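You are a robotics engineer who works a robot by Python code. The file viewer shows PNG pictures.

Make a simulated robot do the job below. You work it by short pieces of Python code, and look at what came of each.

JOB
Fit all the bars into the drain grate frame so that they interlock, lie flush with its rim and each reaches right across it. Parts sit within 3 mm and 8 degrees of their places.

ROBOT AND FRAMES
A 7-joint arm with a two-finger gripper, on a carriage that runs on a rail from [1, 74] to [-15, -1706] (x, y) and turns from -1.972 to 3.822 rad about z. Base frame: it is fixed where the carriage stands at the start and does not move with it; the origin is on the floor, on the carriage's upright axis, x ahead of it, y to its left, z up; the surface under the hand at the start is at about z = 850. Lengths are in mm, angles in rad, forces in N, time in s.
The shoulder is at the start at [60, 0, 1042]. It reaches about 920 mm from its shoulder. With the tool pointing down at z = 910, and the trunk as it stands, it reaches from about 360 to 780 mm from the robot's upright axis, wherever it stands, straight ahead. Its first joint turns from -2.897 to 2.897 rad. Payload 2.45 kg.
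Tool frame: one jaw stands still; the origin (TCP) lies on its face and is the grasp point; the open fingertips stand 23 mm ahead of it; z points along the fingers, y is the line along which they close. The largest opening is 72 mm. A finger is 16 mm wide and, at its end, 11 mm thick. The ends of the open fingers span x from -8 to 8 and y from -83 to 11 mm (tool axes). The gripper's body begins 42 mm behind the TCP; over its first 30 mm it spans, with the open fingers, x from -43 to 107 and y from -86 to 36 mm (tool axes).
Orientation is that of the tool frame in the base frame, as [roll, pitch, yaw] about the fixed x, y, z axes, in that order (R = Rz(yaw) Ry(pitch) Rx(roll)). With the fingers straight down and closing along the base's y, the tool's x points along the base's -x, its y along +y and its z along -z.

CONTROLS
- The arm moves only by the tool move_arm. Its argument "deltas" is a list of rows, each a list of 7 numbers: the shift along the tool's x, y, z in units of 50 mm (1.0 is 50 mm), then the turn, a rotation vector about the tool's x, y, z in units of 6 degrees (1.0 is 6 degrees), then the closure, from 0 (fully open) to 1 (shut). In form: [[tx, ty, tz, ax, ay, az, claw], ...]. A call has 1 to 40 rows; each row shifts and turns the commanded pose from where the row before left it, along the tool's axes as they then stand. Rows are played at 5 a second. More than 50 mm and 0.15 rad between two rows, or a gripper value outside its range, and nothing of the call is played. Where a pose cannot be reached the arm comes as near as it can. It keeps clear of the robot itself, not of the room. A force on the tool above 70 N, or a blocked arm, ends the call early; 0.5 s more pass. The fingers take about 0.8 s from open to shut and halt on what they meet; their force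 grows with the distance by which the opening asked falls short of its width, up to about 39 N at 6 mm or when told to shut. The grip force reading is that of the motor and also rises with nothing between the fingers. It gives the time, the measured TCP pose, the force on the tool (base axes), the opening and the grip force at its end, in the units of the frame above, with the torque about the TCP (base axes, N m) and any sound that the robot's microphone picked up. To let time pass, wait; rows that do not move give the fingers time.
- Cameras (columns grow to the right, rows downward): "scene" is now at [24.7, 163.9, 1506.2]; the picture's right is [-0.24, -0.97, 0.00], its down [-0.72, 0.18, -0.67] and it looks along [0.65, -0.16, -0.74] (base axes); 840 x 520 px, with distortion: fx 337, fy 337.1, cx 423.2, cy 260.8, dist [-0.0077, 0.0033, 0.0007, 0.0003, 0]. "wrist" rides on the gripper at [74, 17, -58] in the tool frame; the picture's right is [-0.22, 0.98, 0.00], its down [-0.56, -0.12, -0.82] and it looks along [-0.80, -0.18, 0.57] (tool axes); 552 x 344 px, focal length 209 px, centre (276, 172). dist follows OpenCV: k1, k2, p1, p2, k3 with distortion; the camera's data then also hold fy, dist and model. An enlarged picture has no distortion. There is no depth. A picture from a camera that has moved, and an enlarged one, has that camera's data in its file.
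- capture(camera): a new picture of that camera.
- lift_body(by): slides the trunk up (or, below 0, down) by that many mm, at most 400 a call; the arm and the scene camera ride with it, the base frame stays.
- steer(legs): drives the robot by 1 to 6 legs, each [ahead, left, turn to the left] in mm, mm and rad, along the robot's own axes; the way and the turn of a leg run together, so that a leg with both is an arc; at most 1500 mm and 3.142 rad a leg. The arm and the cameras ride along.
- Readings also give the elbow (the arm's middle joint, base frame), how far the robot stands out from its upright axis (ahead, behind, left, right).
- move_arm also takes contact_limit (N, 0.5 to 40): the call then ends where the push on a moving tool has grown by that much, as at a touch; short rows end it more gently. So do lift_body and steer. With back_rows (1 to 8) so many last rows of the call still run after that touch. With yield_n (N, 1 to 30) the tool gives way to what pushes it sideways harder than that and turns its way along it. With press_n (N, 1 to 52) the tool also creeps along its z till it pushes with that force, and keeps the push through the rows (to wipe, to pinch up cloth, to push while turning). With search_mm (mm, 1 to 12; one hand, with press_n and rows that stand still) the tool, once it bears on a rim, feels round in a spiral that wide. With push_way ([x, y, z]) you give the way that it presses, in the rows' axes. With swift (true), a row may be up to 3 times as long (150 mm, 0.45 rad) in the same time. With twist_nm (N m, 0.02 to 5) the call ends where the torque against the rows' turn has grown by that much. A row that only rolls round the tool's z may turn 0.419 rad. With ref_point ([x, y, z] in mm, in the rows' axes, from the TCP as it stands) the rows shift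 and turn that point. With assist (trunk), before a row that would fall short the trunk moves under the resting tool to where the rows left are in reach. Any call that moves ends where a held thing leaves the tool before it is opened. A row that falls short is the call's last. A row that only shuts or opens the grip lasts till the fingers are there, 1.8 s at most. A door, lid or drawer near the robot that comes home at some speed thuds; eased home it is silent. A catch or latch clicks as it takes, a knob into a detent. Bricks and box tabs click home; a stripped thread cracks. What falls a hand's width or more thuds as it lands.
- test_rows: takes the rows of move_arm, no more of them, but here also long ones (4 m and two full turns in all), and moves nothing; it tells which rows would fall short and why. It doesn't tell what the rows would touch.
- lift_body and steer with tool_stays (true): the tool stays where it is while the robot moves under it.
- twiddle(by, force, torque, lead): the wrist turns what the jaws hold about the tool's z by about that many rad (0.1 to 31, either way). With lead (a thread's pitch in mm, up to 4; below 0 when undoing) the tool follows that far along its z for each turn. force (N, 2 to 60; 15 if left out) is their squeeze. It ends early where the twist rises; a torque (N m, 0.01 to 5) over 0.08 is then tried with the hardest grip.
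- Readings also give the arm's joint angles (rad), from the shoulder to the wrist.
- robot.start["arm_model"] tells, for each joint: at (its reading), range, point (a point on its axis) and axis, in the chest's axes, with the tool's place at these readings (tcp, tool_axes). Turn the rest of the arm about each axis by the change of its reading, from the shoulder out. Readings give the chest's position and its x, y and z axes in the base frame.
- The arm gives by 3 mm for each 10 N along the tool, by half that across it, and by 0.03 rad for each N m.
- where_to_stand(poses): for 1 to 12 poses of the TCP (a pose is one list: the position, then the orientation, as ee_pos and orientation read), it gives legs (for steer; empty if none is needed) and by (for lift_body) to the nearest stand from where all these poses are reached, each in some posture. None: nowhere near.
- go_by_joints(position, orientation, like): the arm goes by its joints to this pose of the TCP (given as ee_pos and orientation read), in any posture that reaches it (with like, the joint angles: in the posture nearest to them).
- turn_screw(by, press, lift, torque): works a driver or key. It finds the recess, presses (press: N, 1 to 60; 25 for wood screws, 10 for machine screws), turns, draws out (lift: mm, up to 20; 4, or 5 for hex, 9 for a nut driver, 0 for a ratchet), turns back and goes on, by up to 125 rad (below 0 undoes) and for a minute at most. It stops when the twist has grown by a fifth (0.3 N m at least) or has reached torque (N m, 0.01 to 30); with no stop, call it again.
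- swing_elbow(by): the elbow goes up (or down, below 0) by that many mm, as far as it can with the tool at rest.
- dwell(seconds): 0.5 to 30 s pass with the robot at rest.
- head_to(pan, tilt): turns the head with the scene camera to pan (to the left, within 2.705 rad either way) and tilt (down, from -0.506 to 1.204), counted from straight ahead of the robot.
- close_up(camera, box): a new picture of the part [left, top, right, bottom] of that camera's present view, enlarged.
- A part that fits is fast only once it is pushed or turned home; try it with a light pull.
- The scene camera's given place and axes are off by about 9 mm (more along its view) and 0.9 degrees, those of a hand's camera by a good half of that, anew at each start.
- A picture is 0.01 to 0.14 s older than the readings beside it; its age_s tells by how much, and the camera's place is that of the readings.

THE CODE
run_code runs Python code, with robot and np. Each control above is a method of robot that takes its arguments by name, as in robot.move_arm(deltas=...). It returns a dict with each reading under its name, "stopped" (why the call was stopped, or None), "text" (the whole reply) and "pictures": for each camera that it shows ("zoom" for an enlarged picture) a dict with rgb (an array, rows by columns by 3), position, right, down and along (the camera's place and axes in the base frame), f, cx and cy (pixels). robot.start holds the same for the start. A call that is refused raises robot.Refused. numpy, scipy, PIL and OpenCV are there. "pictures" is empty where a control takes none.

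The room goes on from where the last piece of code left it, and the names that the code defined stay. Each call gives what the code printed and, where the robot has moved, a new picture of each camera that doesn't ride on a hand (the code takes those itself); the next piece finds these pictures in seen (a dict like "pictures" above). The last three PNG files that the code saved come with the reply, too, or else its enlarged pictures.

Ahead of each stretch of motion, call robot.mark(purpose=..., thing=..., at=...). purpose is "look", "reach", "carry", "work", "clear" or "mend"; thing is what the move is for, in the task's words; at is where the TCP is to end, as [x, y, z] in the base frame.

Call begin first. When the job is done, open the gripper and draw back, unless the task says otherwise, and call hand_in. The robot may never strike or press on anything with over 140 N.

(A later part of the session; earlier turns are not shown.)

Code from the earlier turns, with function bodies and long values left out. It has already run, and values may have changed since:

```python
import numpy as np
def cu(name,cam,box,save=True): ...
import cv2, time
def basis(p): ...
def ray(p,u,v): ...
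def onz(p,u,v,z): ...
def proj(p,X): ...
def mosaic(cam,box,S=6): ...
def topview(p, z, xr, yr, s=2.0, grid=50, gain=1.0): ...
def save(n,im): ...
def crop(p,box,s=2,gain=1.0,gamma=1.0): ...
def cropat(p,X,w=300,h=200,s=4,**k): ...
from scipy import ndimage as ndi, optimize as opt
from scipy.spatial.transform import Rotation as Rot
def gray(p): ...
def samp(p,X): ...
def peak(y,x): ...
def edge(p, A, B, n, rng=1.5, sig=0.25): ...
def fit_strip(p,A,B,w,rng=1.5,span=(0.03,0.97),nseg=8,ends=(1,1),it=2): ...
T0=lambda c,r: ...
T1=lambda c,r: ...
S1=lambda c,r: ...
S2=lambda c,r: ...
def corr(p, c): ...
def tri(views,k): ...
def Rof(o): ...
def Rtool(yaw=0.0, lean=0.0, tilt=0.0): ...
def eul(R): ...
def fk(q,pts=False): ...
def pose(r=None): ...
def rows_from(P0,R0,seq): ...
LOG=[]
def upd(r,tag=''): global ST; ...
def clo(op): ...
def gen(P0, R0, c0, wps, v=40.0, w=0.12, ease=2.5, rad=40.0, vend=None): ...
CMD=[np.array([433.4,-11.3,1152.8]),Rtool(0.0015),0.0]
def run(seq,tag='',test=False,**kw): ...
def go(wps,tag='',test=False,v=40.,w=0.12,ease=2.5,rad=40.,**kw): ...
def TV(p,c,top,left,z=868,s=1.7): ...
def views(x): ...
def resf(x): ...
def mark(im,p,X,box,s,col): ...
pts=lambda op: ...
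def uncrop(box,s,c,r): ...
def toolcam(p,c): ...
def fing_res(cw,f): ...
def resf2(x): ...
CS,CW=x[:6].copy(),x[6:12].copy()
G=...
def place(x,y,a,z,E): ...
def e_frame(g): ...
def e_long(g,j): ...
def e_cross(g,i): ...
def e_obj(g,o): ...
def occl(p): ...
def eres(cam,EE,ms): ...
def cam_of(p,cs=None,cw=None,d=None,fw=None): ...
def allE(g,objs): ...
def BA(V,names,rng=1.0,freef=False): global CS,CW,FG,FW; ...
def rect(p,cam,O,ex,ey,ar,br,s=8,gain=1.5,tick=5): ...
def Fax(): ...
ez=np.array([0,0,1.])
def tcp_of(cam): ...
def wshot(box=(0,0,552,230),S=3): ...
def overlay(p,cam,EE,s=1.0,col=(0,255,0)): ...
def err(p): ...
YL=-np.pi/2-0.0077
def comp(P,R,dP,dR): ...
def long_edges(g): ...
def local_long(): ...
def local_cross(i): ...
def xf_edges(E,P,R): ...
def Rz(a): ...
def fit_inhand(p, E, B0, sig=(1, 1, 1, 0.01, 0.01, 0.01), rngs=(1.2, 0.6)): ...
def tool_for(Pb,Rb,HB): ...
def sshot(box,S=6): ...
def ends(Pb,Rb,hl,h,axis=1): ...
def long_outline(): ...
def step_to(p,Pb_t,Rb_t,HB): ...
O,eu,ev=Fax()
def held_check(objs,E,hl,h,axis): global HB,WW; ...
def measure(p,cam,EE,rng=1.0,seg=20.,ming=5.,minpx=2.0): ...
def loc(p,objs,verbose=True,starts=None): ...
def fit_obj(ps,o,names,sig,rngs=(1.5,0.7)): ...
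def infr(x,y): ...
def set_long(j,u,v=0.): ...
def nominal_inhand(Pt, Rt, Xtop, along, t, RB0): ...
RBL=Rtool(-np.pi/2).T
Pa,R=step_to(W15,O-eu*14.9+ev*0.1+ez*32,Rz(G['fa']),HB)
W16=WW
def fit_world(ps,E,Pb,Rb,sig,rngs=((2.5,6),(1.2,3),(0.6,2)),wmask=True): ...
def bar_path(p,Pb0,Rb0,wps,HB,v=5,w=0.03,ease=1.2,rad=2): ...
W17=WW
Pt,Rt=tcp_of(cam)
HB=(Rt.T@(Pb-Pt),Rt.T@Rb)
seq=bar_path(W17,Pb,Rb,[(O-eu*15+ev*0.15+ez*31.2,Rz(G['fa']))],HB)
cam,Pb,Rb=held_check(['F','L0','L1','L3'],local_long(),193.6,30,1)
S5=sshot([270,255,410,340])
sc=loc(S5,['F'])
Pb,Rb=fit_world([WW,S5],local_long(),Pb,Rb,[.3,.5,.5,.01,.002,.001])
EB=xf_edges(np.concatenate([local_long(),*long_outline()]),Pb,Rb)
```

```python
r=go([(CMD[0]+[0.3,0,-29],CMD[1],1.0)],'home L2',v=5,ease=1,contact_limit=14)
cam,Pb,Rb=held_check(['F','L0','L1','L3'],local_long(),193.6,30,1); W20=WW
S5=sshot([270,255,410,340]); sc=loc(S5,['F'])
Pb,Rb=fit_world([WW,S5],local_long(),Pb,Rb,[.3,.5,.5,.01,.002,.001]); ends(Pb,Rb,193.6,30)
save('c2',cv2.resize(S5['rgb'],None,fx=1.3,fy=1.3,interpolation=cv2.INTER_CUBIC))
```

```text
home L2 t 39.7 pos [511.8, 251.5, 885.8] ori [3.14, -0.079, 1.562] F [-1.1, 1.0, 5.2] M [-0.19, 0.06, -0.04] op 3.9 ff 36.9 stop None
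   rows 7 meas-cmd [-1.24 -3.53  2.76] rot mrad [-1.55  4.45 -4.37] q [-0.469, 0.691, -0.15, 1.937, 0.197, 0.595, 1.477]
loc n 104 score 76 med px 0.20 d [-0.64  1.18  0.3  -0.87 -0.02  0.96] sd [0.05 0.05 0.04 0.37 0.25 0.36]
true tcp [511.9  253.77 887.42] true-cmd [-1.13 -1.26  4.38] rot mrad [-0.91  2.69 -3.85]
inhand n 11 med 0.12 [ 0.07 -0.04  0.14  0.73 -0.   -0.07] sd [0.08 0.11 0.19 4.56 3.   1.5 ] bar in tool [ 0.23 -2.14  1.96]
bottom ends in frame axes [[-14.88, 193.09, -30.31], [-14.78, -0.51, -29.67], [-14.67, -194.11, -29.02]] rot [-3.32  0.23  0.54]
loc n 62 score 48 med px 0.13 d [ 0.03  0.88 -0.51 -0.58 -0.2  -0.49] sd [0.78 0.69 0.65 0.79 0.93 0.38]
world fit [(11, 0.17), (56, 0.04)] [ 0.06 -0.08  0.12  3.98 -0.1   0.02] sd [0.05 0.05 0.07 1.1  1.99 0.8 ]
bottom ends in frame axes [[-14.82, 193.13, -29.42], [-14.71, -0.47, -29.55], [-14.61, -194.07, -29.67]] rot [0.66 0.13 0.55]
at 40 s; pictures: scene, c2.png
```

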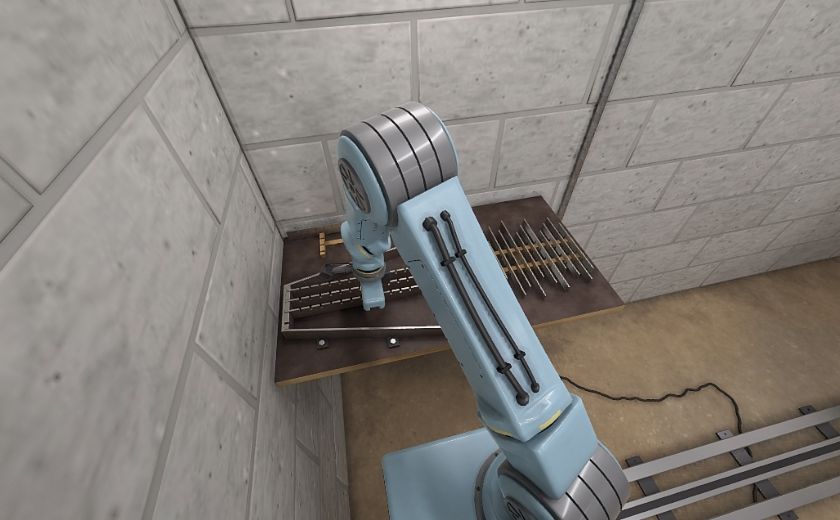

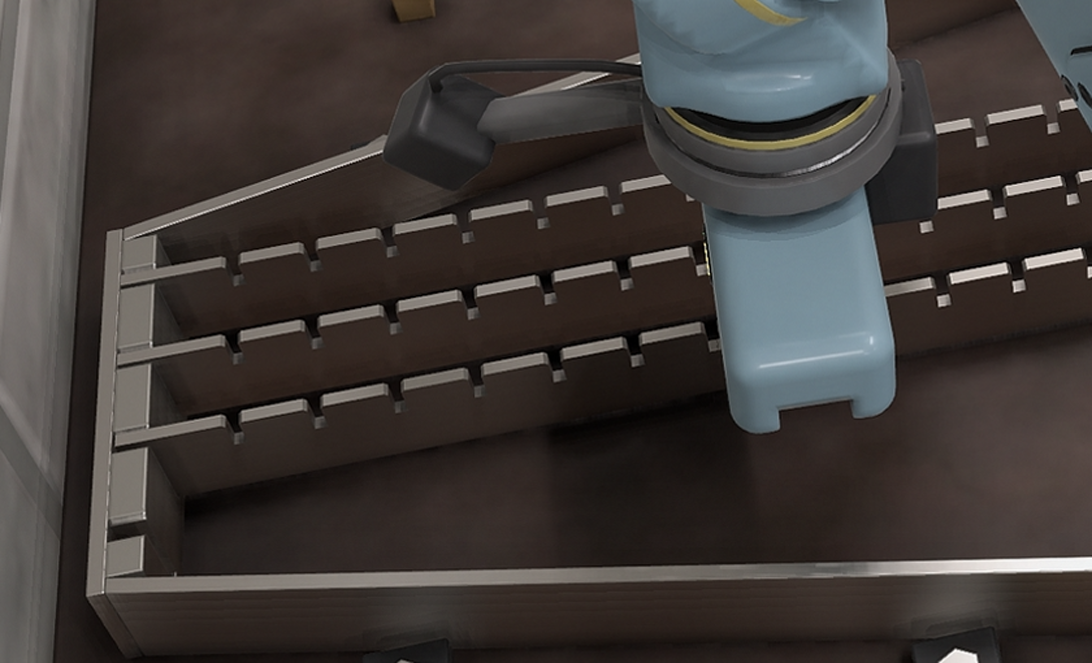

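```python
robot.mark(purpose='clear',thing='third long bar',at=[513,255,935])
P1=CMD[0]+[-0.3,1.3,2.3]; R1=CMD[1]
r=run([(P1,R1,1.0),(P1,R1,1.0),(P1,R1,clo(12))],'release L2')
set_long(2,-14.8,0.3)
th=np.radians(19); RT=Rtool(YL,0,-th); zt=RT[:,2]; yt=RT[:,1]
E3=np.array([G['Lx3']+2.02,G['Ly3'],G['zL']]); Pg=E3+1.2*yt-13*zt; Ph=Pg-zt*20; print(Pg,Ph)
robot.mark(purpose='reach',thing='fourth long bar',at=Pg.tolist())
P,R=comp(Ph,RT,np.array([-1.0,-3,1.]),np.array([-2,1,-3])*1e-3)
wps=[(P1+[1.5,0,3],R1,clo(12),2,10),(P1+[1.5,0,48],R1,clo(12),18,25),(P-zt*22,R,clo(12),14,40),(P,R,clo(12),0,18)]
go(wps,test=True)
r=go(wps,'hover L3')
W21=wshot(); cam=loc(W21,['F','L0','L1','L3']); dP,dR=err(W21)
save('w',overlay(W21,cam,allE(G,W21['objs']+['L2']),0.9)); print(r['stands out'])
```

```text
release L2 t 40.6 pos [511.3, 255.4, 885.3] ori [-3.142, -0.079, 1.562] F [0.3, 0.4, 0.9] M [-0.01, 0.03, 0.0] op 12.0 ff 0.1 stop None
   rows 3 meas-cmd [-1.44 -0.93 -0.04] rot mrad [-1.55  5.64 -4.27] q [-0.473, 0.693, -0.15, 1.934, 0.197, 0.597, 1.48]
[780.95 260.8  898.  ] [774.44 260.85 916.91]
12 every row is in reach
hover L3 t 43.5 pos [773.1, 262.3, 918.0] ori [2.811, -0.001, 1.562] F [0.7, 0.2, -0.4] M [0.01, 0.01, 0.0] op 12.0 ff 0.0 stop None
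   rows 12 meas-cmd [-2.34 -1.55  2.09] rot mrad [-0.99  2.01 -4.09] q [-0.422, 1.089, -0.326, 0.969, 0.014, 0.934, 1.492]
loc n 12 score 10 med px 0.16 d [ 0.75 -0.32 -0.64 -0.12 -0.67 -0.26] sd [0.18 0.28 0.23 1.87 1.56 1.57]
true tcp [773.74 263.85 918.57] true-cmd [-1.7   0.    2.66] rot mrad [-1.12  3.66 -3.87]
[789.0, 228.0, 301.0, 1987.0]
at 43 s; pictures: scene, w.png
```

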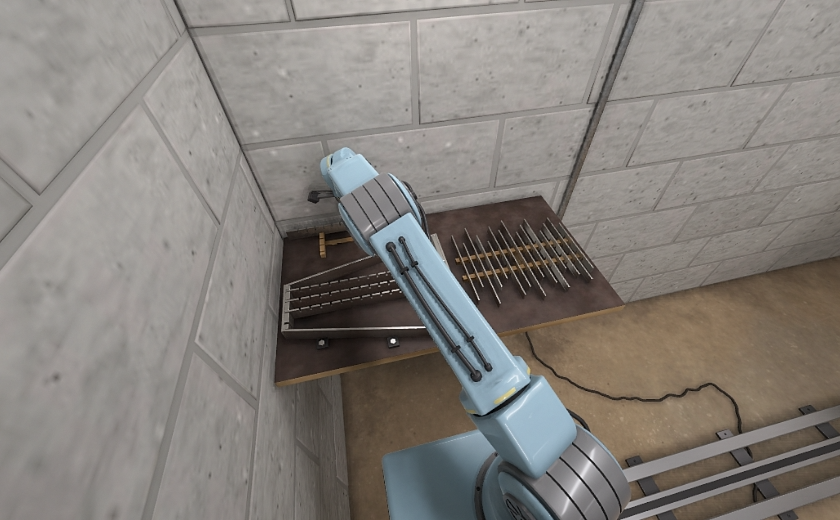

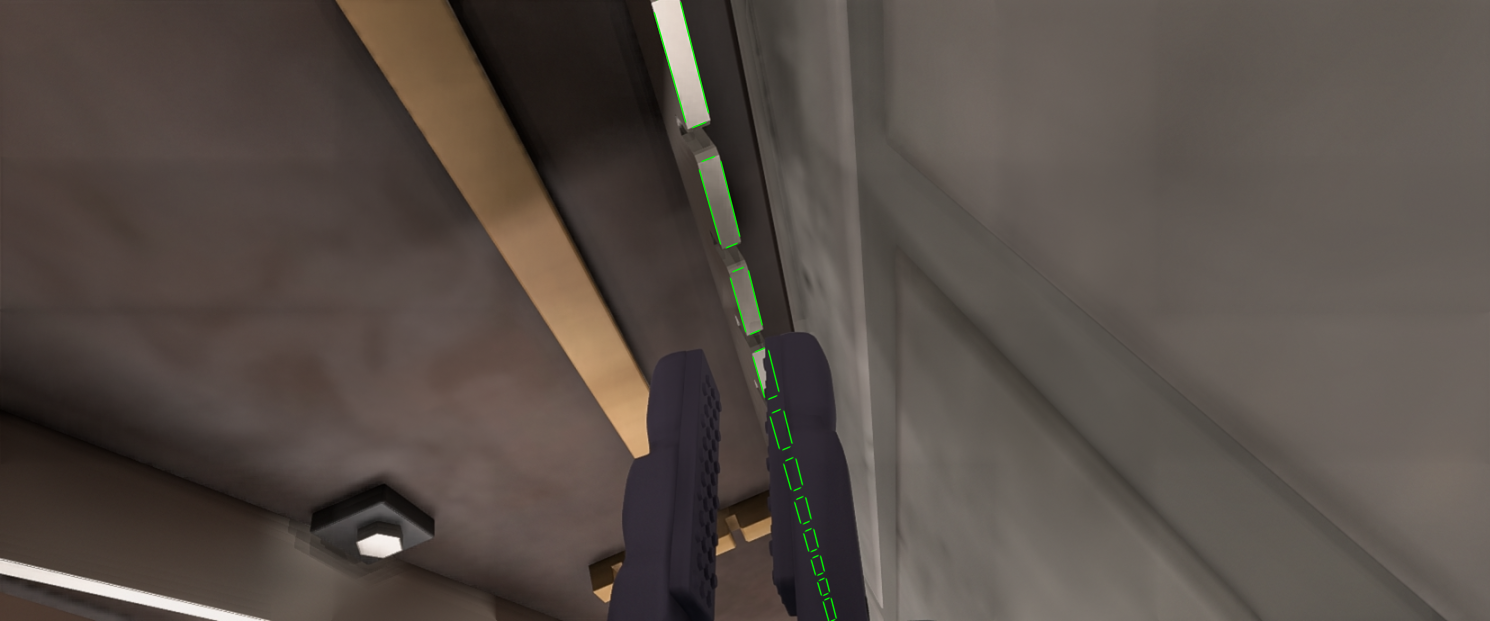

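```python
Pa,R=comp(Pg-zt*12,RT,dP,dR); Pc,_=comp(E3+0.2*yt-12.5*zt,RT,dP,dR)
seq=gen(*CMD,[(Pa,R,clo(12)),(Pa+zt*8,R,clo(12)),(Pc,R,clo(12))],v=5,rad=2,ease=1.)
r=run(seq,'down L3',contact_limit=8); print(r['stands out'])
if r['stopped'] is None:
    r=run([(Pc,R,1.0)],'grip L3'); print(r['stands out'])
W22=wshot((0,0,552,260)); W22['d']=np.zeros(6); cam=cam_of(W22); err(W22)
save('w',overlay(W22,cam,allE(G,['F','L3']),0.9))
S6=sshot([275,215,380,275]); save('c1',cv2.resize(S6['rgb'],None,fx=2,fy=2,interpolation=cv2.INTER_CUBIC))
```

```text
down L3 t 45.1 pos [779.5, 257.0, 895.5] ori [2.811, -0.001, 1.56] F [-0.3, 0.2, 0.2] M [0.0, -0.01, 0.02] op 12.0 ff 0.0 stop None
   rows 6 meas-cmd [-2.36 -3.8   0.95] rot mrad [-0.11  4.68 -6.97] q [-0.407, 1.134, -0.319, 0.937, 0.024, 0.915, 1.492]
[796.0, 228.0, 296.0, 1987.0]
grip L3 t 45.8 pos [776.2, 259.8, 895.2] ori [2.83, -0.002, 1.56] F [-8.0, -0.1, 0.7] M [-0.04, 0.51, -0.02] op 6.8 ff 39.0 stop None
   rows 1 meas-cmd [-5.66 -1.    0.65] rot mrad [ 1.03 23.67 -6.93] q [-0.407, 1.136, -0.319, 0.93, 0.019, 0.941, 1.485]
[793.0, 228.0, 298.0, 1987.0]
true tcp [777.21 259.38 895.62] true-cmd [-4.65 -1.42  1.07] rot mrad [-1.02 23.86 -7.08]
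at 46 s; pictures: scene, w.png, c1.png
```

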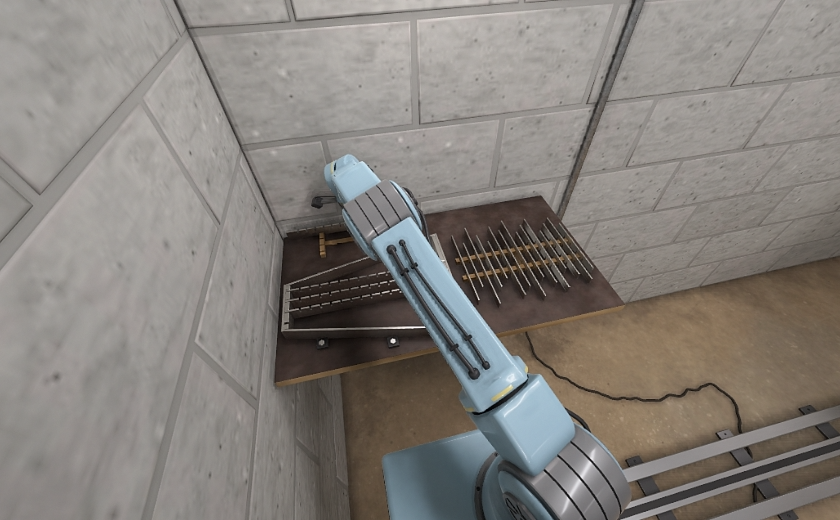

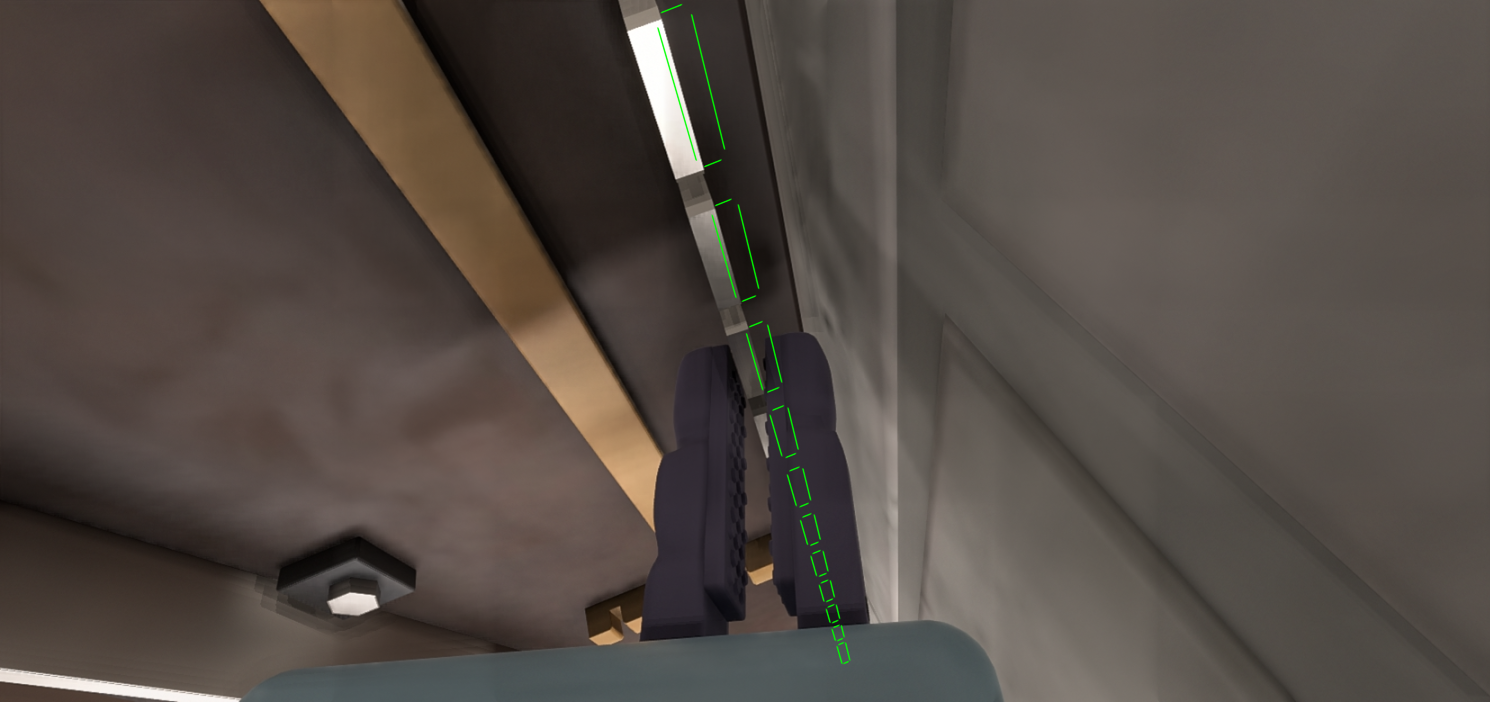

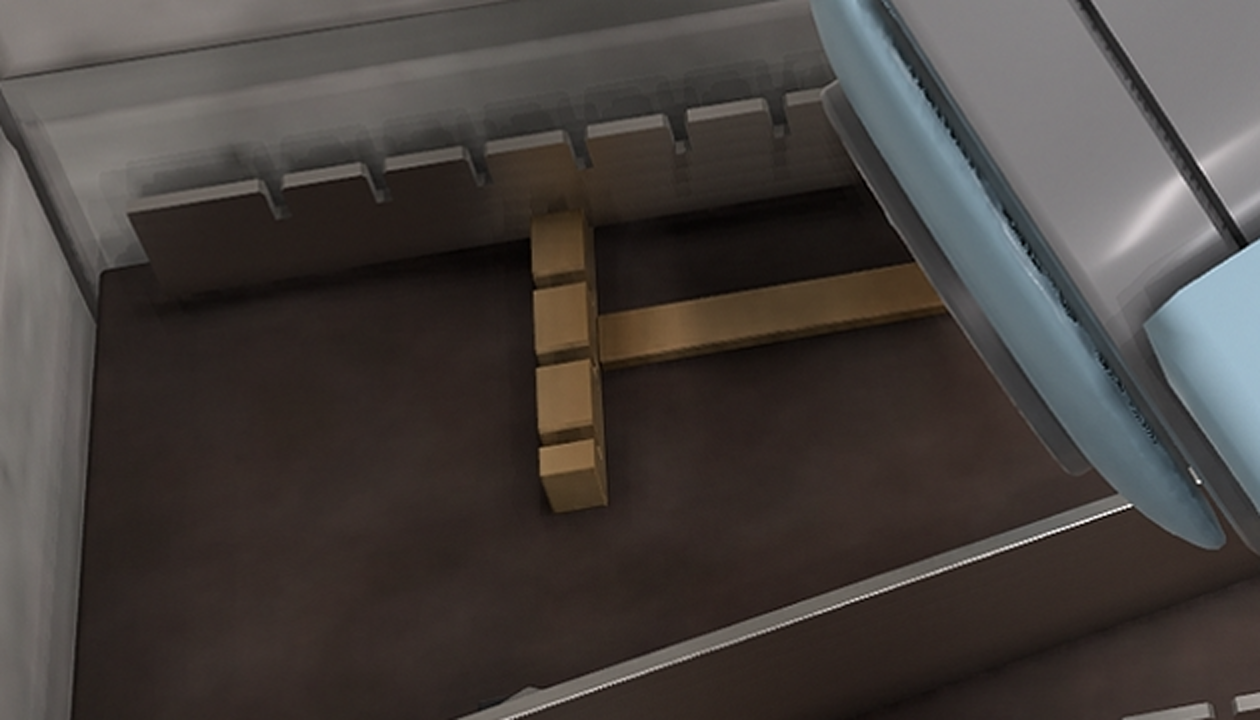

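```python
robot.mark(purpose='carry',thing='fourth long bar into the near slots',at=[481.7,254.8,897])
C0=CMD[0].copy(); R=CMD[1]
seq=[(C0+[0,0,2],R,1.0),(C0+[-0.5,0,4.5],R,1.0),(C0+[-2.8,0,7],R,1.0),(C0+[-5.5,0,10],R,1.0),(C0+[-8,0,14.5],R,1.0),(C0+[-9.5,0,19],R,1.0)]
r=run(seq,'lift L3',contact_limit=28); print(r['stands out'])
W23=wshot((0,0,552,260)); cam=cam_of(W23); err(W23); Pt,Rt=tcp_of(cam)
B0=(np.array([1.0,-2.17,11.0]),RBL)
tc=toolcam({k:W23[k] for k in('f','cx','cy')},CW)
HB=fit_inhand(W23,local_long(),B0,sig=(.3,2,2,.02,.003,.002),rngs=(3,1.5,0.7))
save('w',overlay(W23,tc,xf_edges(local_long(),*HB),0.9))
S6=sshot([275,215,380,275]); sc=loc(S6,['F']); save('c1',overlay(S6,sc,xf_edges(local_long(),Pt+Rt@HB[0],Rt@HB[1]),2))
```

```text
lift L3 t 47.5 pos [771.4, 256.8, 913.1] ori [2.814, -0.001, 1.558] F [1.4, -3.2, -4.5] M [-0.06, 0.11, -0.01] op 4.9 ff 37.0 stop None
   rows 6 meas-cmd [-0.96 -4.   -0.45] rot mrad [-0.08  7.68 -8.96] q [-0.417, 1.086, -0.325, 0.988, 0.021, 0.916, 1.487]
[789.0, 228.0, 295.0, 1987.0]
true tcp [771.62 257.01 914.65] true-cmd [-0.75 -3.79  1.1 ] rot mrad [-3.79  8.4  -7.48]
inhand n 9 med 0.23 [ 0.9  -2.84 -4.18 -6.95  0.01 -1.04] sd [ 0.17  0.73  1.03 13.91  3.    1.79] bar in tool [-1.84 -1.27 15.18]
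loc n 16 score 9 med px 0.28 d [ 0.03  0.18  0.11 -0.95  0.31 -0.14] sd [0.99 0.88 1.   1.14 1.92 1.2 ]
at 48 s; pictures: scene, w.png, c1.png
```

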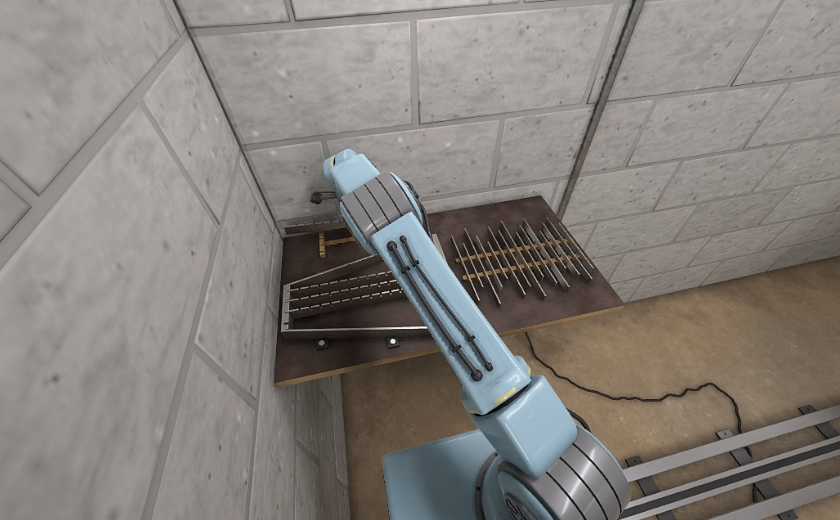

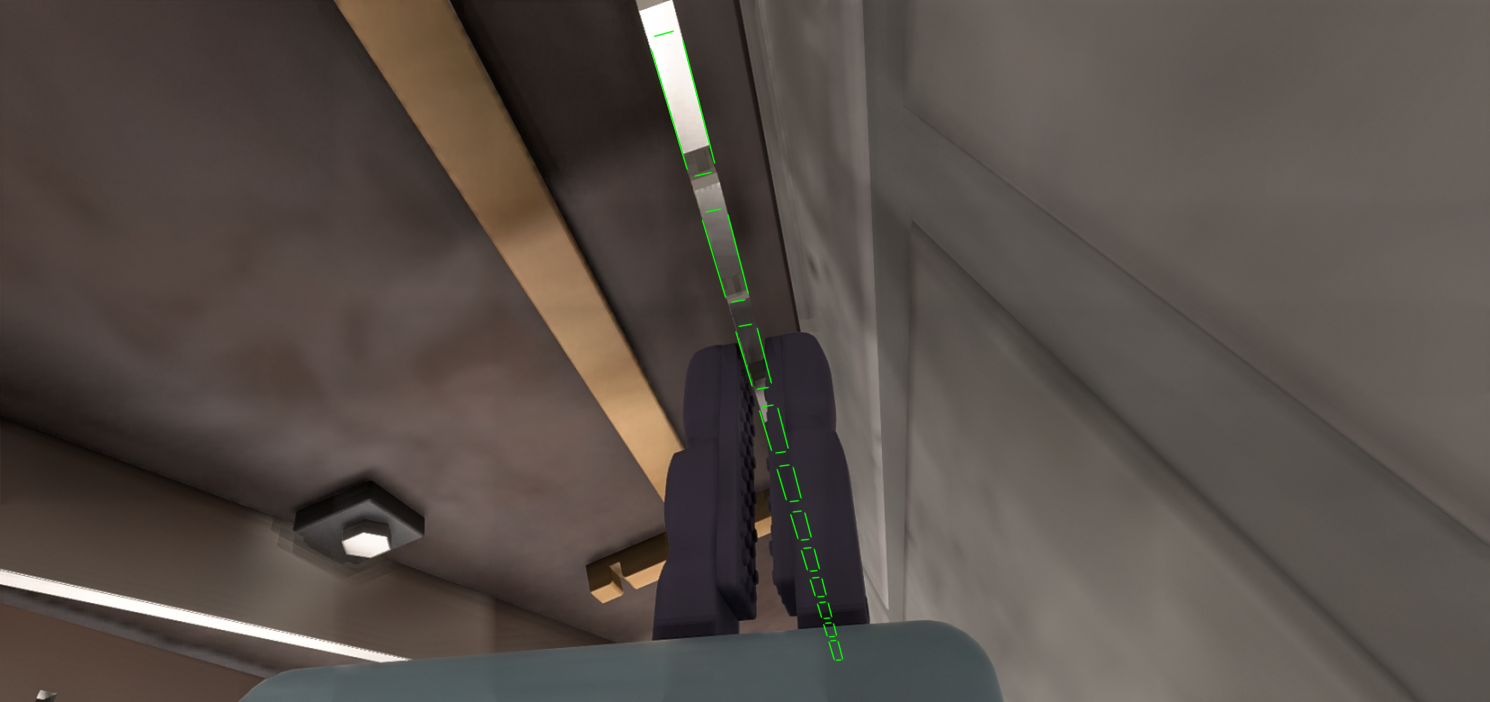

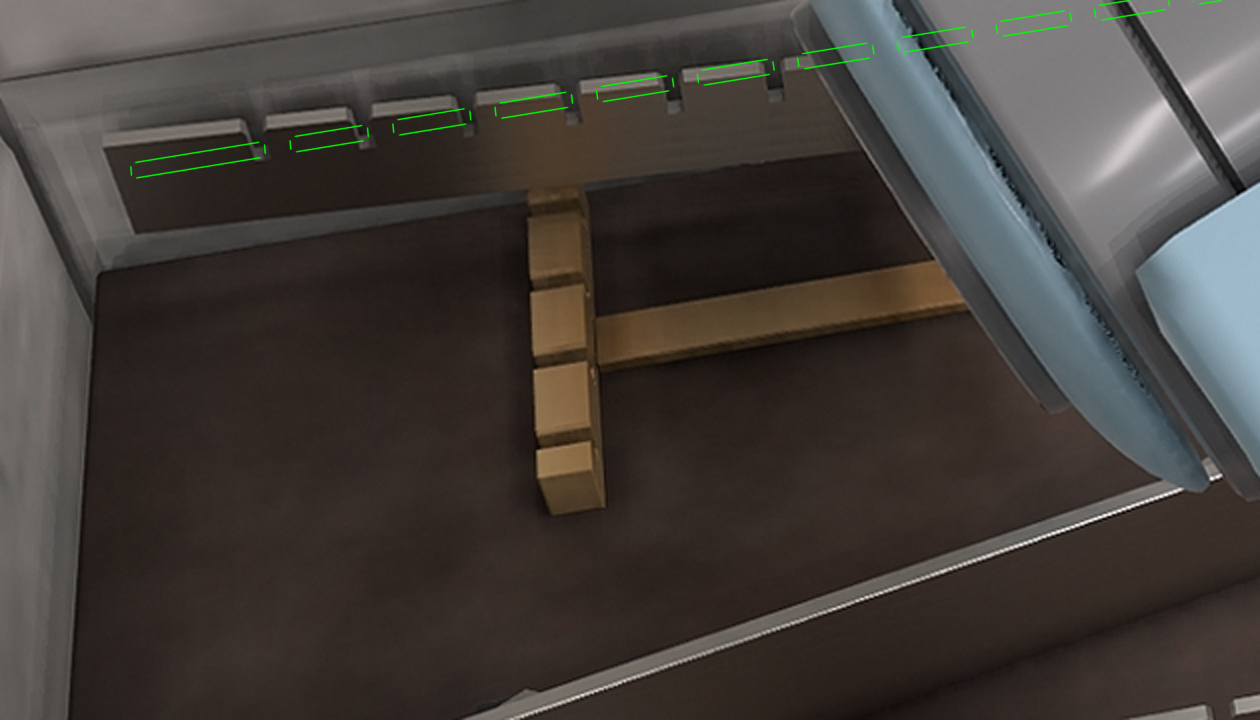

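```python
S7=sshot([275,195,455,290]); sc=loc(S7,['F','L0','L1'])
save('c2',cv2.resize(S7['rgb'],None,fx=1.4,fy=1.4,interpolation=cv2.INTER_CUBIC))
# hand-picked top corners of teeth: scene (left end) and wrist (tooth ends)
def U6(c,r): return np.array([(c+.5)/2-.5,(r+.5)/2-.5])
Rb0=Rt@RBL; Pb0=Pt+Rt@[1,-2.2,13]
pts_s=[([-2,193.7,0],U6(106,147)),([2,193.7,0],U6(104,134)),([-2,193.7,-30],U6(134,232)),([2,161+2.84,0],U6(241,119)),([2,46+2.84,0],U6(762,60))]
pts_w=[([-2,46-2.84+0*0,0],None)]
sc6=cam_of(S6); k=1/0.9
pts_w=[([-2,23+2.84,0],np.array([684,153])*k),([2,23+2.84,0],np.array([709,146])*k),([-2,46-2.84,0],np.array([641,9])*k),([2,46-2.84,0],np.array([673,0])*k)]
def f(x):
    P_=Pb0+Rb0@x[:3]; R_=Rb0@Rot.from_rotvec(x[3:]).as_matrix()
    return np.concatenate([(proj(sc6,P_+R_@np.array(X))-uv)/1.0 for X,uv in pts_s]+[(proj(cam,P_+R_@np.array(X))-uv)/2 for X,uv in pts_w]+[x/[1,30,5,.2,.2,.02]])
for sh in (0,23):
    pts_w=[([-2,23+sh+2.84,0],np.array([684,153])*k),([2,23+sh+2.84,0],np.array([709,146])*k),([-2,46+sh-2.84,0],np.array([641,9])*k),([2,46+sh-2.84,0],np.array([673,0])*k)]
    sol=opt.least_squares(f,np.zeros(6)); x=sol.x; print(sh,sol.cost,x)
    if sh==0 or sol.cost<bc: bc=sol.cost; Pb=Pb0+Rb0@x[:3]; Rb=Rb0@Rot.from_rotvec(x[3:]).as_matrix()
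Pb,Rb=fit_world([W23,S6],local_long(),Pb,Rb,[1,1,1,.01,.02,.005],rngs=((1.2,3),(0.6,2)))
for v in(193.6,102,0,-118,-193.6): print(v,Pb+Rb@[0,v,-30],Pb+Rb@[0,v,0])
HB=(Rt.T@(Pb-Pt),Rt.T@Rb); print(HB[0],Rot.from_matrix(HB[1]@RBL.T).as_rotvec())
save('w',overlay(W23,cam,xf_edges(local_long(),Pb,Rb),0.7)); save('c1',overlay(S6,sc6,xf_edges(np.concatenate([local_long(),*long_outline()]),Pb,Rb),2))
```

```text
loc n 77 score 59 med px 0.09 d [ 0.24  1.44  1.39  0.21 -0.3   0.5 ] sd [0.63 0.69 0.27 0.81 0.74 0.36]
0 1099.950952832592 [ -8.14  17.78 -15.25  -0.08   0.29  -0.22]
23 6.143168071506243 [ 0.13  0.36 -6.89  0.07  0.17 -0.01]
world fit [(9, 0.12), (38, 0.06)] [ 0.03  0.11  1.24 -2.05 17.6   3.16] sd [ 0.09  0.06  0.15  2.21 14.87  1.86]
193.6 [780.32 453.45 879.88] [776.27 451.44 909.54]
102 [780.15 362.06 873.66] [776.1  360.05 903.31]
0 [779.95 260.3  866.72] [775.91 258.28 896.38]
-118 [779.73 142.57 858.7 ] [775.68 140.56 888.36]
-193.6 [779.59  67.14 853.56] [775.54  65.13 883.22]
[ 1.37 -1.82 18.67] [0.19 0.07 0.01]
at 48 s; pictures: c2.png, w.png, c1.png
```

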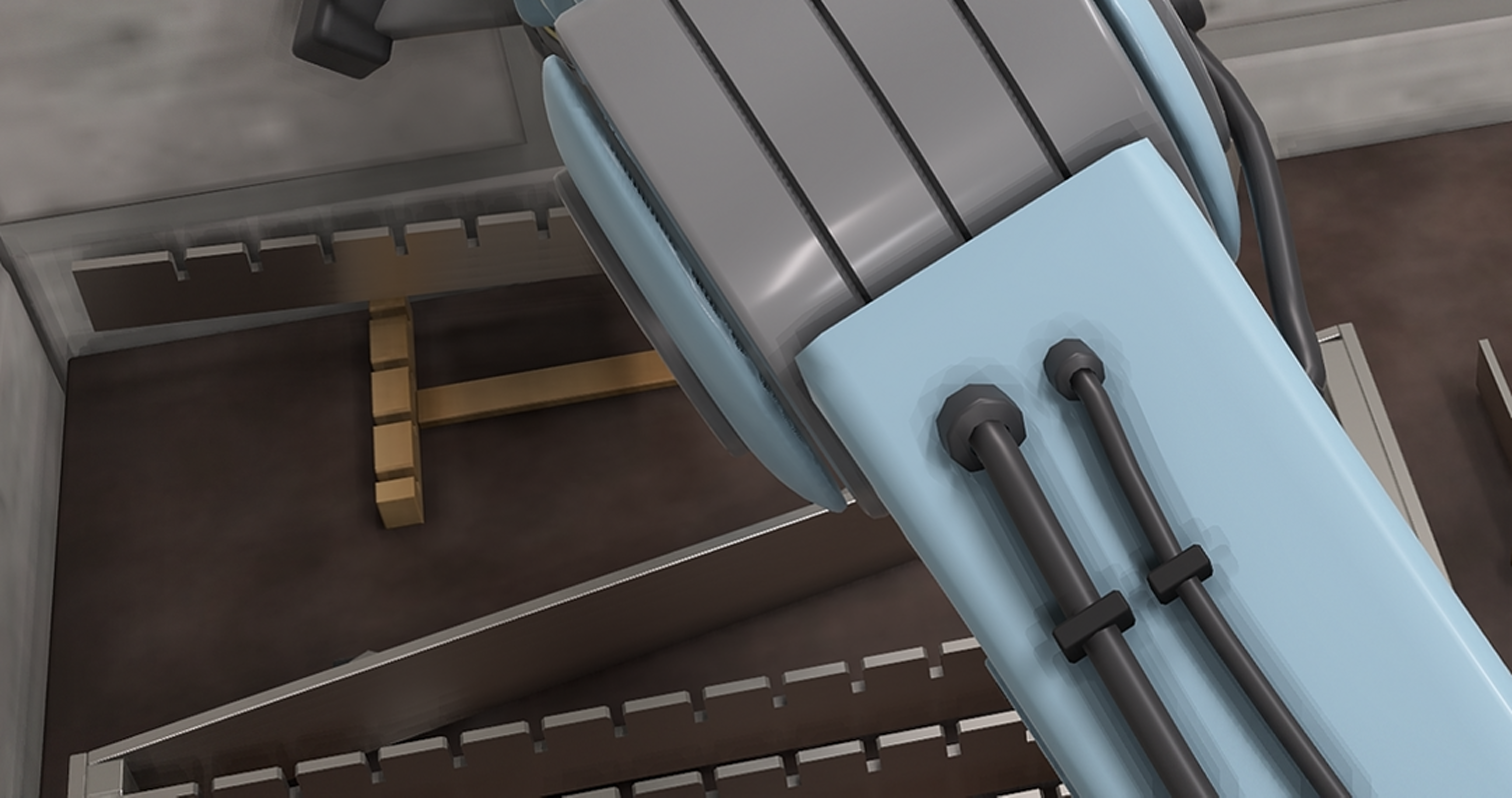

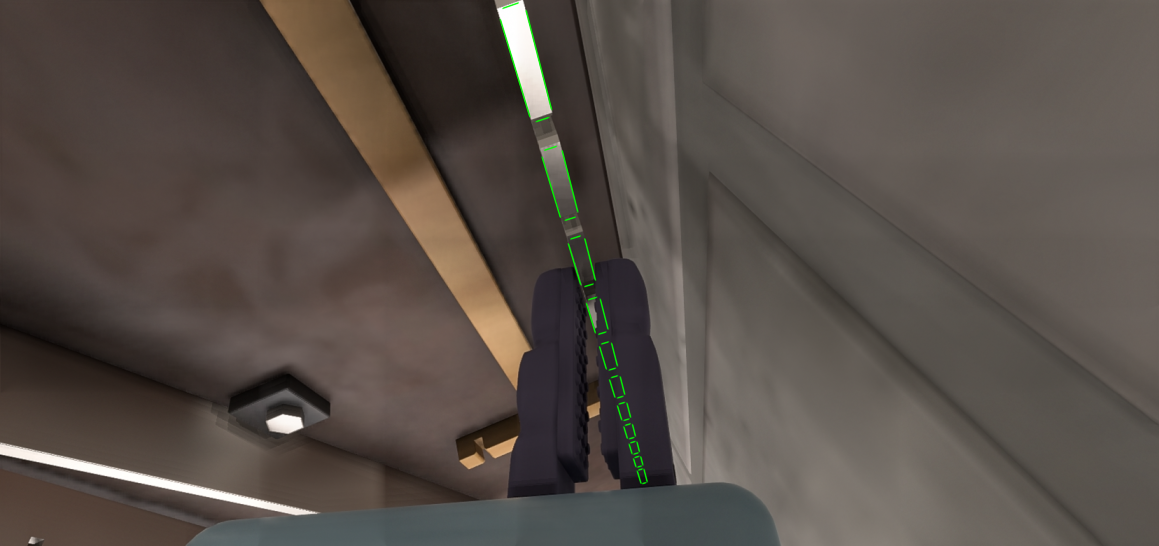

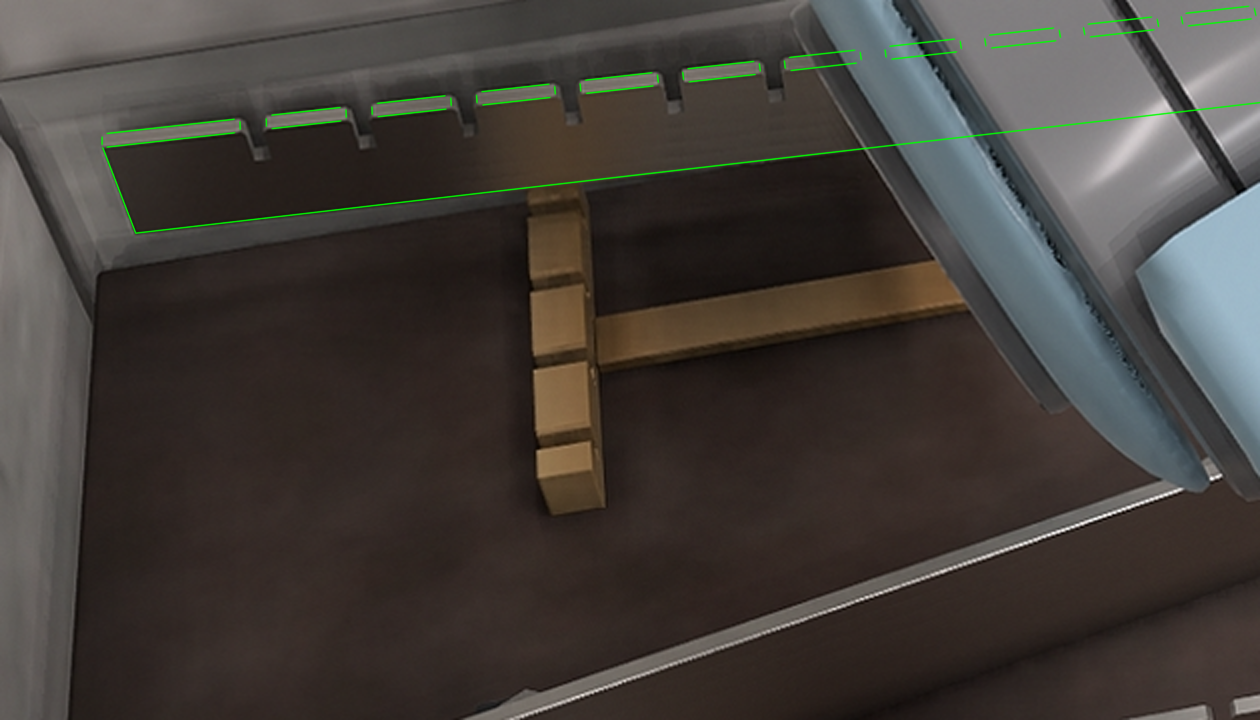

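```python
robot.mark(purpose='mend',thing='fourth long bar, freed from the rack comb',at=[775,257,915])
piv=CMD[0]+CMD[1]@[0,0,19.5]; seq=[]
for a in (17.8,15.6,13.2,11.2,10.2):
    Rn=Rtool(YL,0,-np.radians(a)); Rn=Rn@Rtool(YL,0,-np.radians(19)).T@CMD[1]
    seq.append((piv-Rn@[0,0,19.5],Rn,1.0))
r=run(seq,'untwist',contact_limit=12); print(r['stands out'])
W24=wshot((0,0,552,260)); cam=cam_of(W24); err(W24); Pt,Rt=tcp_of(cam)
S6=sshot([275,215,380,300]); sc6=loc(S6,['F','L0','L1'])
Pb,Rb=fit_world([W24,S6],local_long(),Pb,Rb,[1,1,1,.01,.02,.005])
for v in(193.6,102,0,-118,-193.6): print(v,Pb+Rb@[0,v,-30],Pb+Rb@[0,v,0])
HB=(Rt.T@(Pb-Pt),Rt.T@Rb); print(HB[0],Rot.from_matrix(HB[1]@RBL.T).as_rotvec())
save('w',overlay(W24,cam,xf_edges(local_long(),Pb,Rb),0.7)); save('c1',overlay(S6,sc6,xf_edges(np.concatenate([local_long(),*long_outline()]),Pb,Rb),2))
```

```text
untwist t 48.8 pos [775.4, 255.7, 914.0] ori [2.955, 0.001, 1.56] F [2.7, -2.0, -3.2] M [-0.15, 0.01, 0.06] op 4.0 ff 37.2 stop None
   rows 5 meas-cmd [ 0.14 -5.08 -0.31] rot mrad [-2.76 -4.89 -6.75] q [-0.377, 1.173, -0.323, 0.761, -0.063, 1.243, 1.393]
[797.0, 228.0, 295.0, 1987.0]
true tcp [774.38 257.7  915.76] true-cmd [-0.87 -3.07  1.45] rot mrad [-4.38 -5.9  -6.1 ]
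loc n 83 score 62 med px 0.13 d [ 0.03  1.86  0.59  0.42 -0.23  0.14] sd [0.77 0.66 0.51 0.78 0.97 0.36]
world fit [(8, 0.21), (38, 0.04)] [ 0.09  0.12 -0.9  -2.93  9.42  4.56] sd [ 0.1   0.06  0.15  2.31 14.58  2.06]
193.6 [779.45 453.59 878.29] [775.68 451.66 907.99]
102 [779.66 362.18 872.39] [775.89 360.25 902.09]
0 [779.89 260.39 865.81] [776.12 258.47 895.51]
-118 [780.15 142.64 858.2 ] [776.39 140.71 887.9 ]
-193.6 [780.33  67.2  853.33] [776.56  65.27 883.03]
[ 0.83 -2.08 20.21] [ 0.06  0.07 -0.  ]
at 49 s; pictures: scene, w.png, c1.png
```

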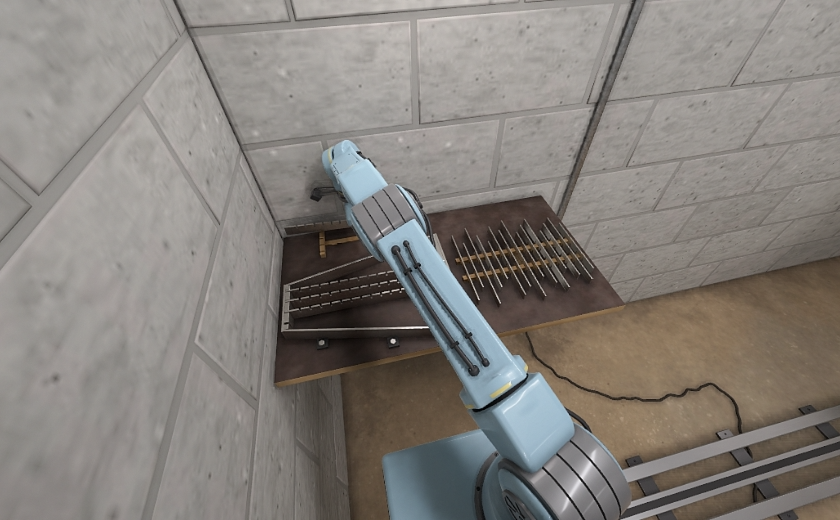

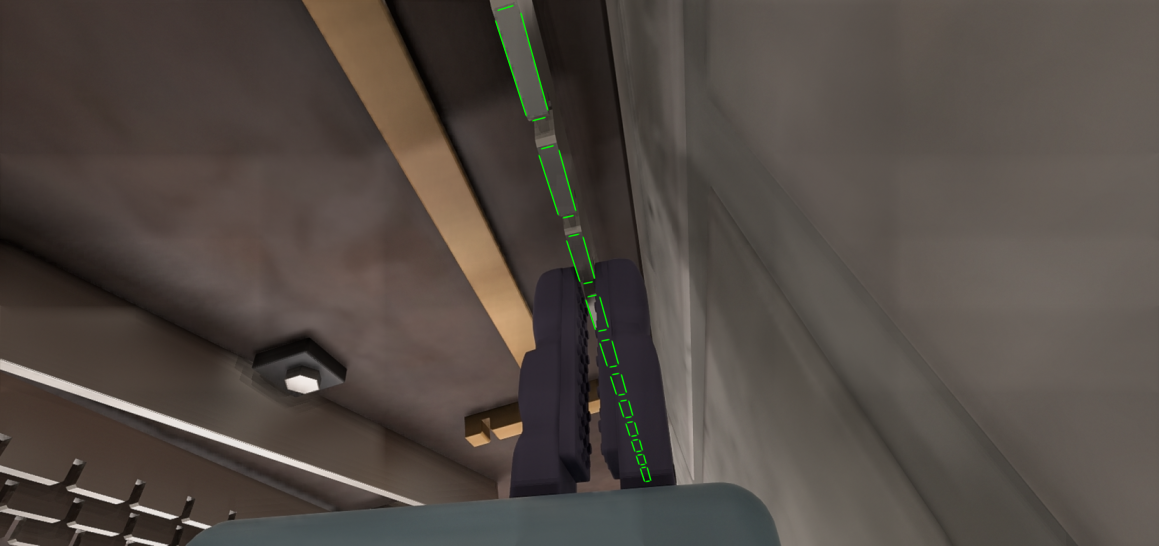

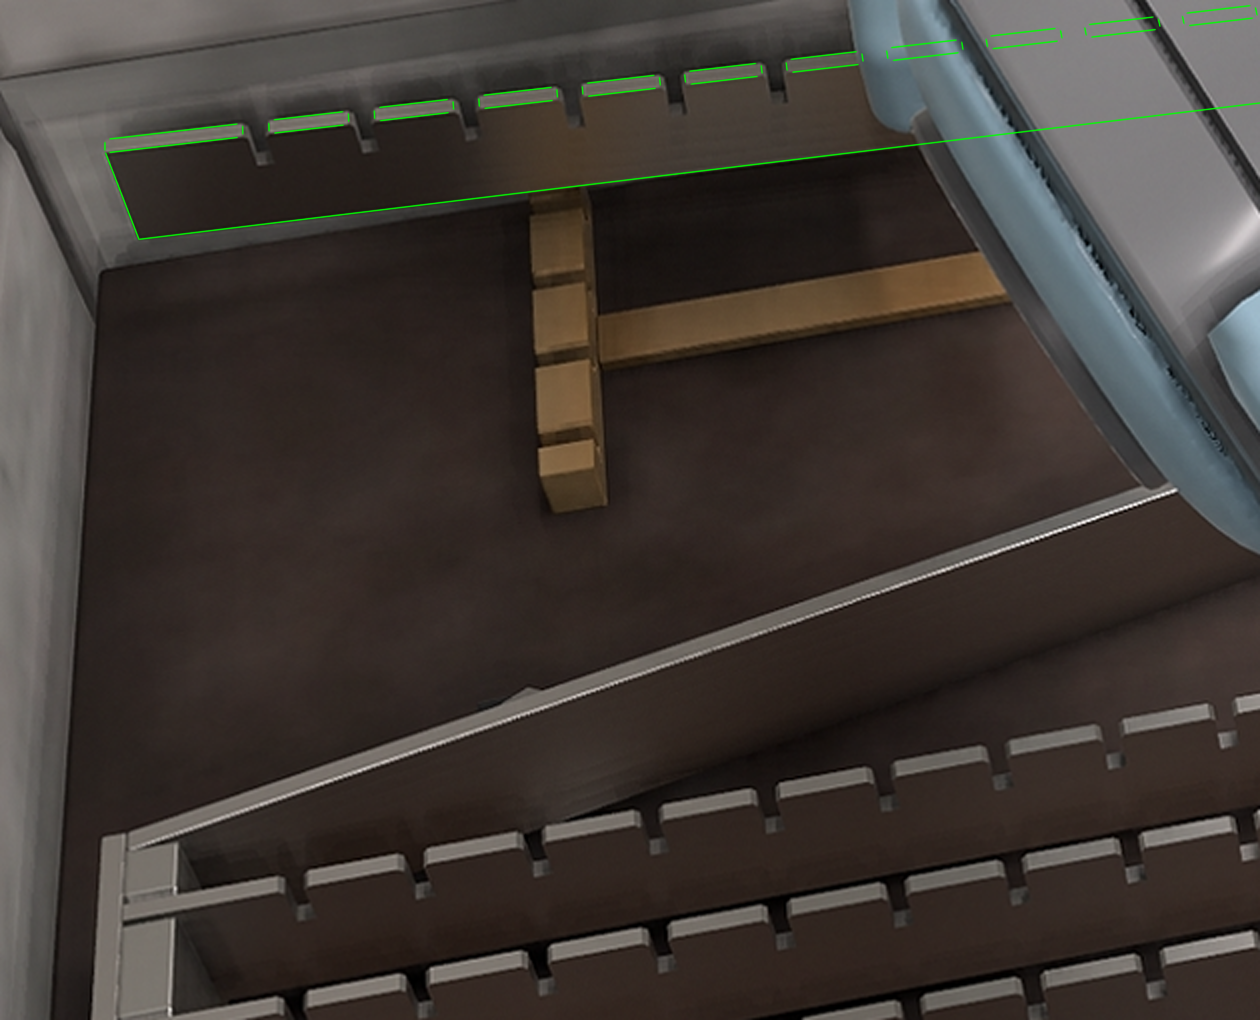

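```python
cam=loc(W24,['F','L0','L1','L2']); err(W24); Pt,Rt=tcp_of(cam)
Wz=wshot((180,0,364,170),S=6); tc=toolcam({k:Wz[k] for k in('f','cx','cy')},CW)
HB1=fit_inhand(Wz,local_long(),(HB[0],Rot.from_euler('y',0.066).as_matrix()@RBL),sig=(.5,1,1.5,.01,.02,.003),rngs=(1.2,0.6)); print(Rot.from_matrix(HB1[1]@RBL.T).as_rotvec())
W24['d']=W24['d']; Pb,Rb=fit_world([W24,S6],local_long(),Pt+Rt@HB1[0],Rt@HB1[1],[1,1,1,.01,.01,.003])
for v in(193.6,102,0,-118,-193.6): print(v,Pb+Rb@[0,v,-30],Pb+Rb@[0,v,0])
HB=(Rt.T@(Pb-Pt),Rt.T@Rb); print(HB[0],Rot.from_matrix(HB[1]@RBL.T).as_rotvec())
im=overlay(Wz,tc,xf_edges(local_long(),*HB),1.0); save('w',(255*(im/255.)**0.6).astype(np.uint8))
print([(l[0],l[1]['wrist_force'],l[1]['moment']) for l in LOG[-5:]])
```

```text
loc n 41 score 25 med px 0.22 d [ 0.8  -0.81  0.29  0.33  0.43 -0.61] sd [0.5  0.28 0.57 0.87 1.52 1.18]
true tcp [775.41 257.75 915.08] true-cmd [ 0.15 -3.02  0.77] rot mrad [-4.14 -5.73 -5.34]
inhand n 10 med 0.19 [-0.09 -0.39 -1.08  6.31  2.03  0.93] sd [ 0.12  0.34  0.32  6.73 19.41  1.92] bar in tool [ 0.51 -2.17 21.32]
[ 0.    0.07 -0.  ]
world fit [(11, 0.08), (37, 0.16)] [ 0.14  0.51  0.65 -0.03  8.64  0.6 ] sd [0.09 0.07 0.15 2.15 9.38 1.68]
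193.6 [781.46 453.85 878.19] [776.18 451.8  907.65]
102 [781.97 362.46 871.93] [776.69 360.42 901.39]
0 [782.54 260.7  864.97] [777.26 258.65 894.43]
-118 [783.2  142.98 856.91] [777.92 140.93 886.37]
-193.6 [783.63  67.56 851.74] [778.35  65.51 881.2 ]
[ 0.97 -2.03 20.64] [ 0.01  0.07 -0.  ]
[('hover L3', [0.7, 0.2, -0.4], [0.01, 0.01, 0.0]), ('down L3', [-0.3, 0.2, 0.2], [0.0, -0.01, 0.02]), ('grip L3', [-8.0, -0.1, 0.7], [-0.04, 0.51, -0.02]), ('lift L3', [1.4, -3.2, -4.5], [-0.06, 0.11, -0.01]), ('untwist', [2.7, -2.0, -3.2], [-0.15, 0.01, 0.06])]
at 49 s; pictures: w.png
```

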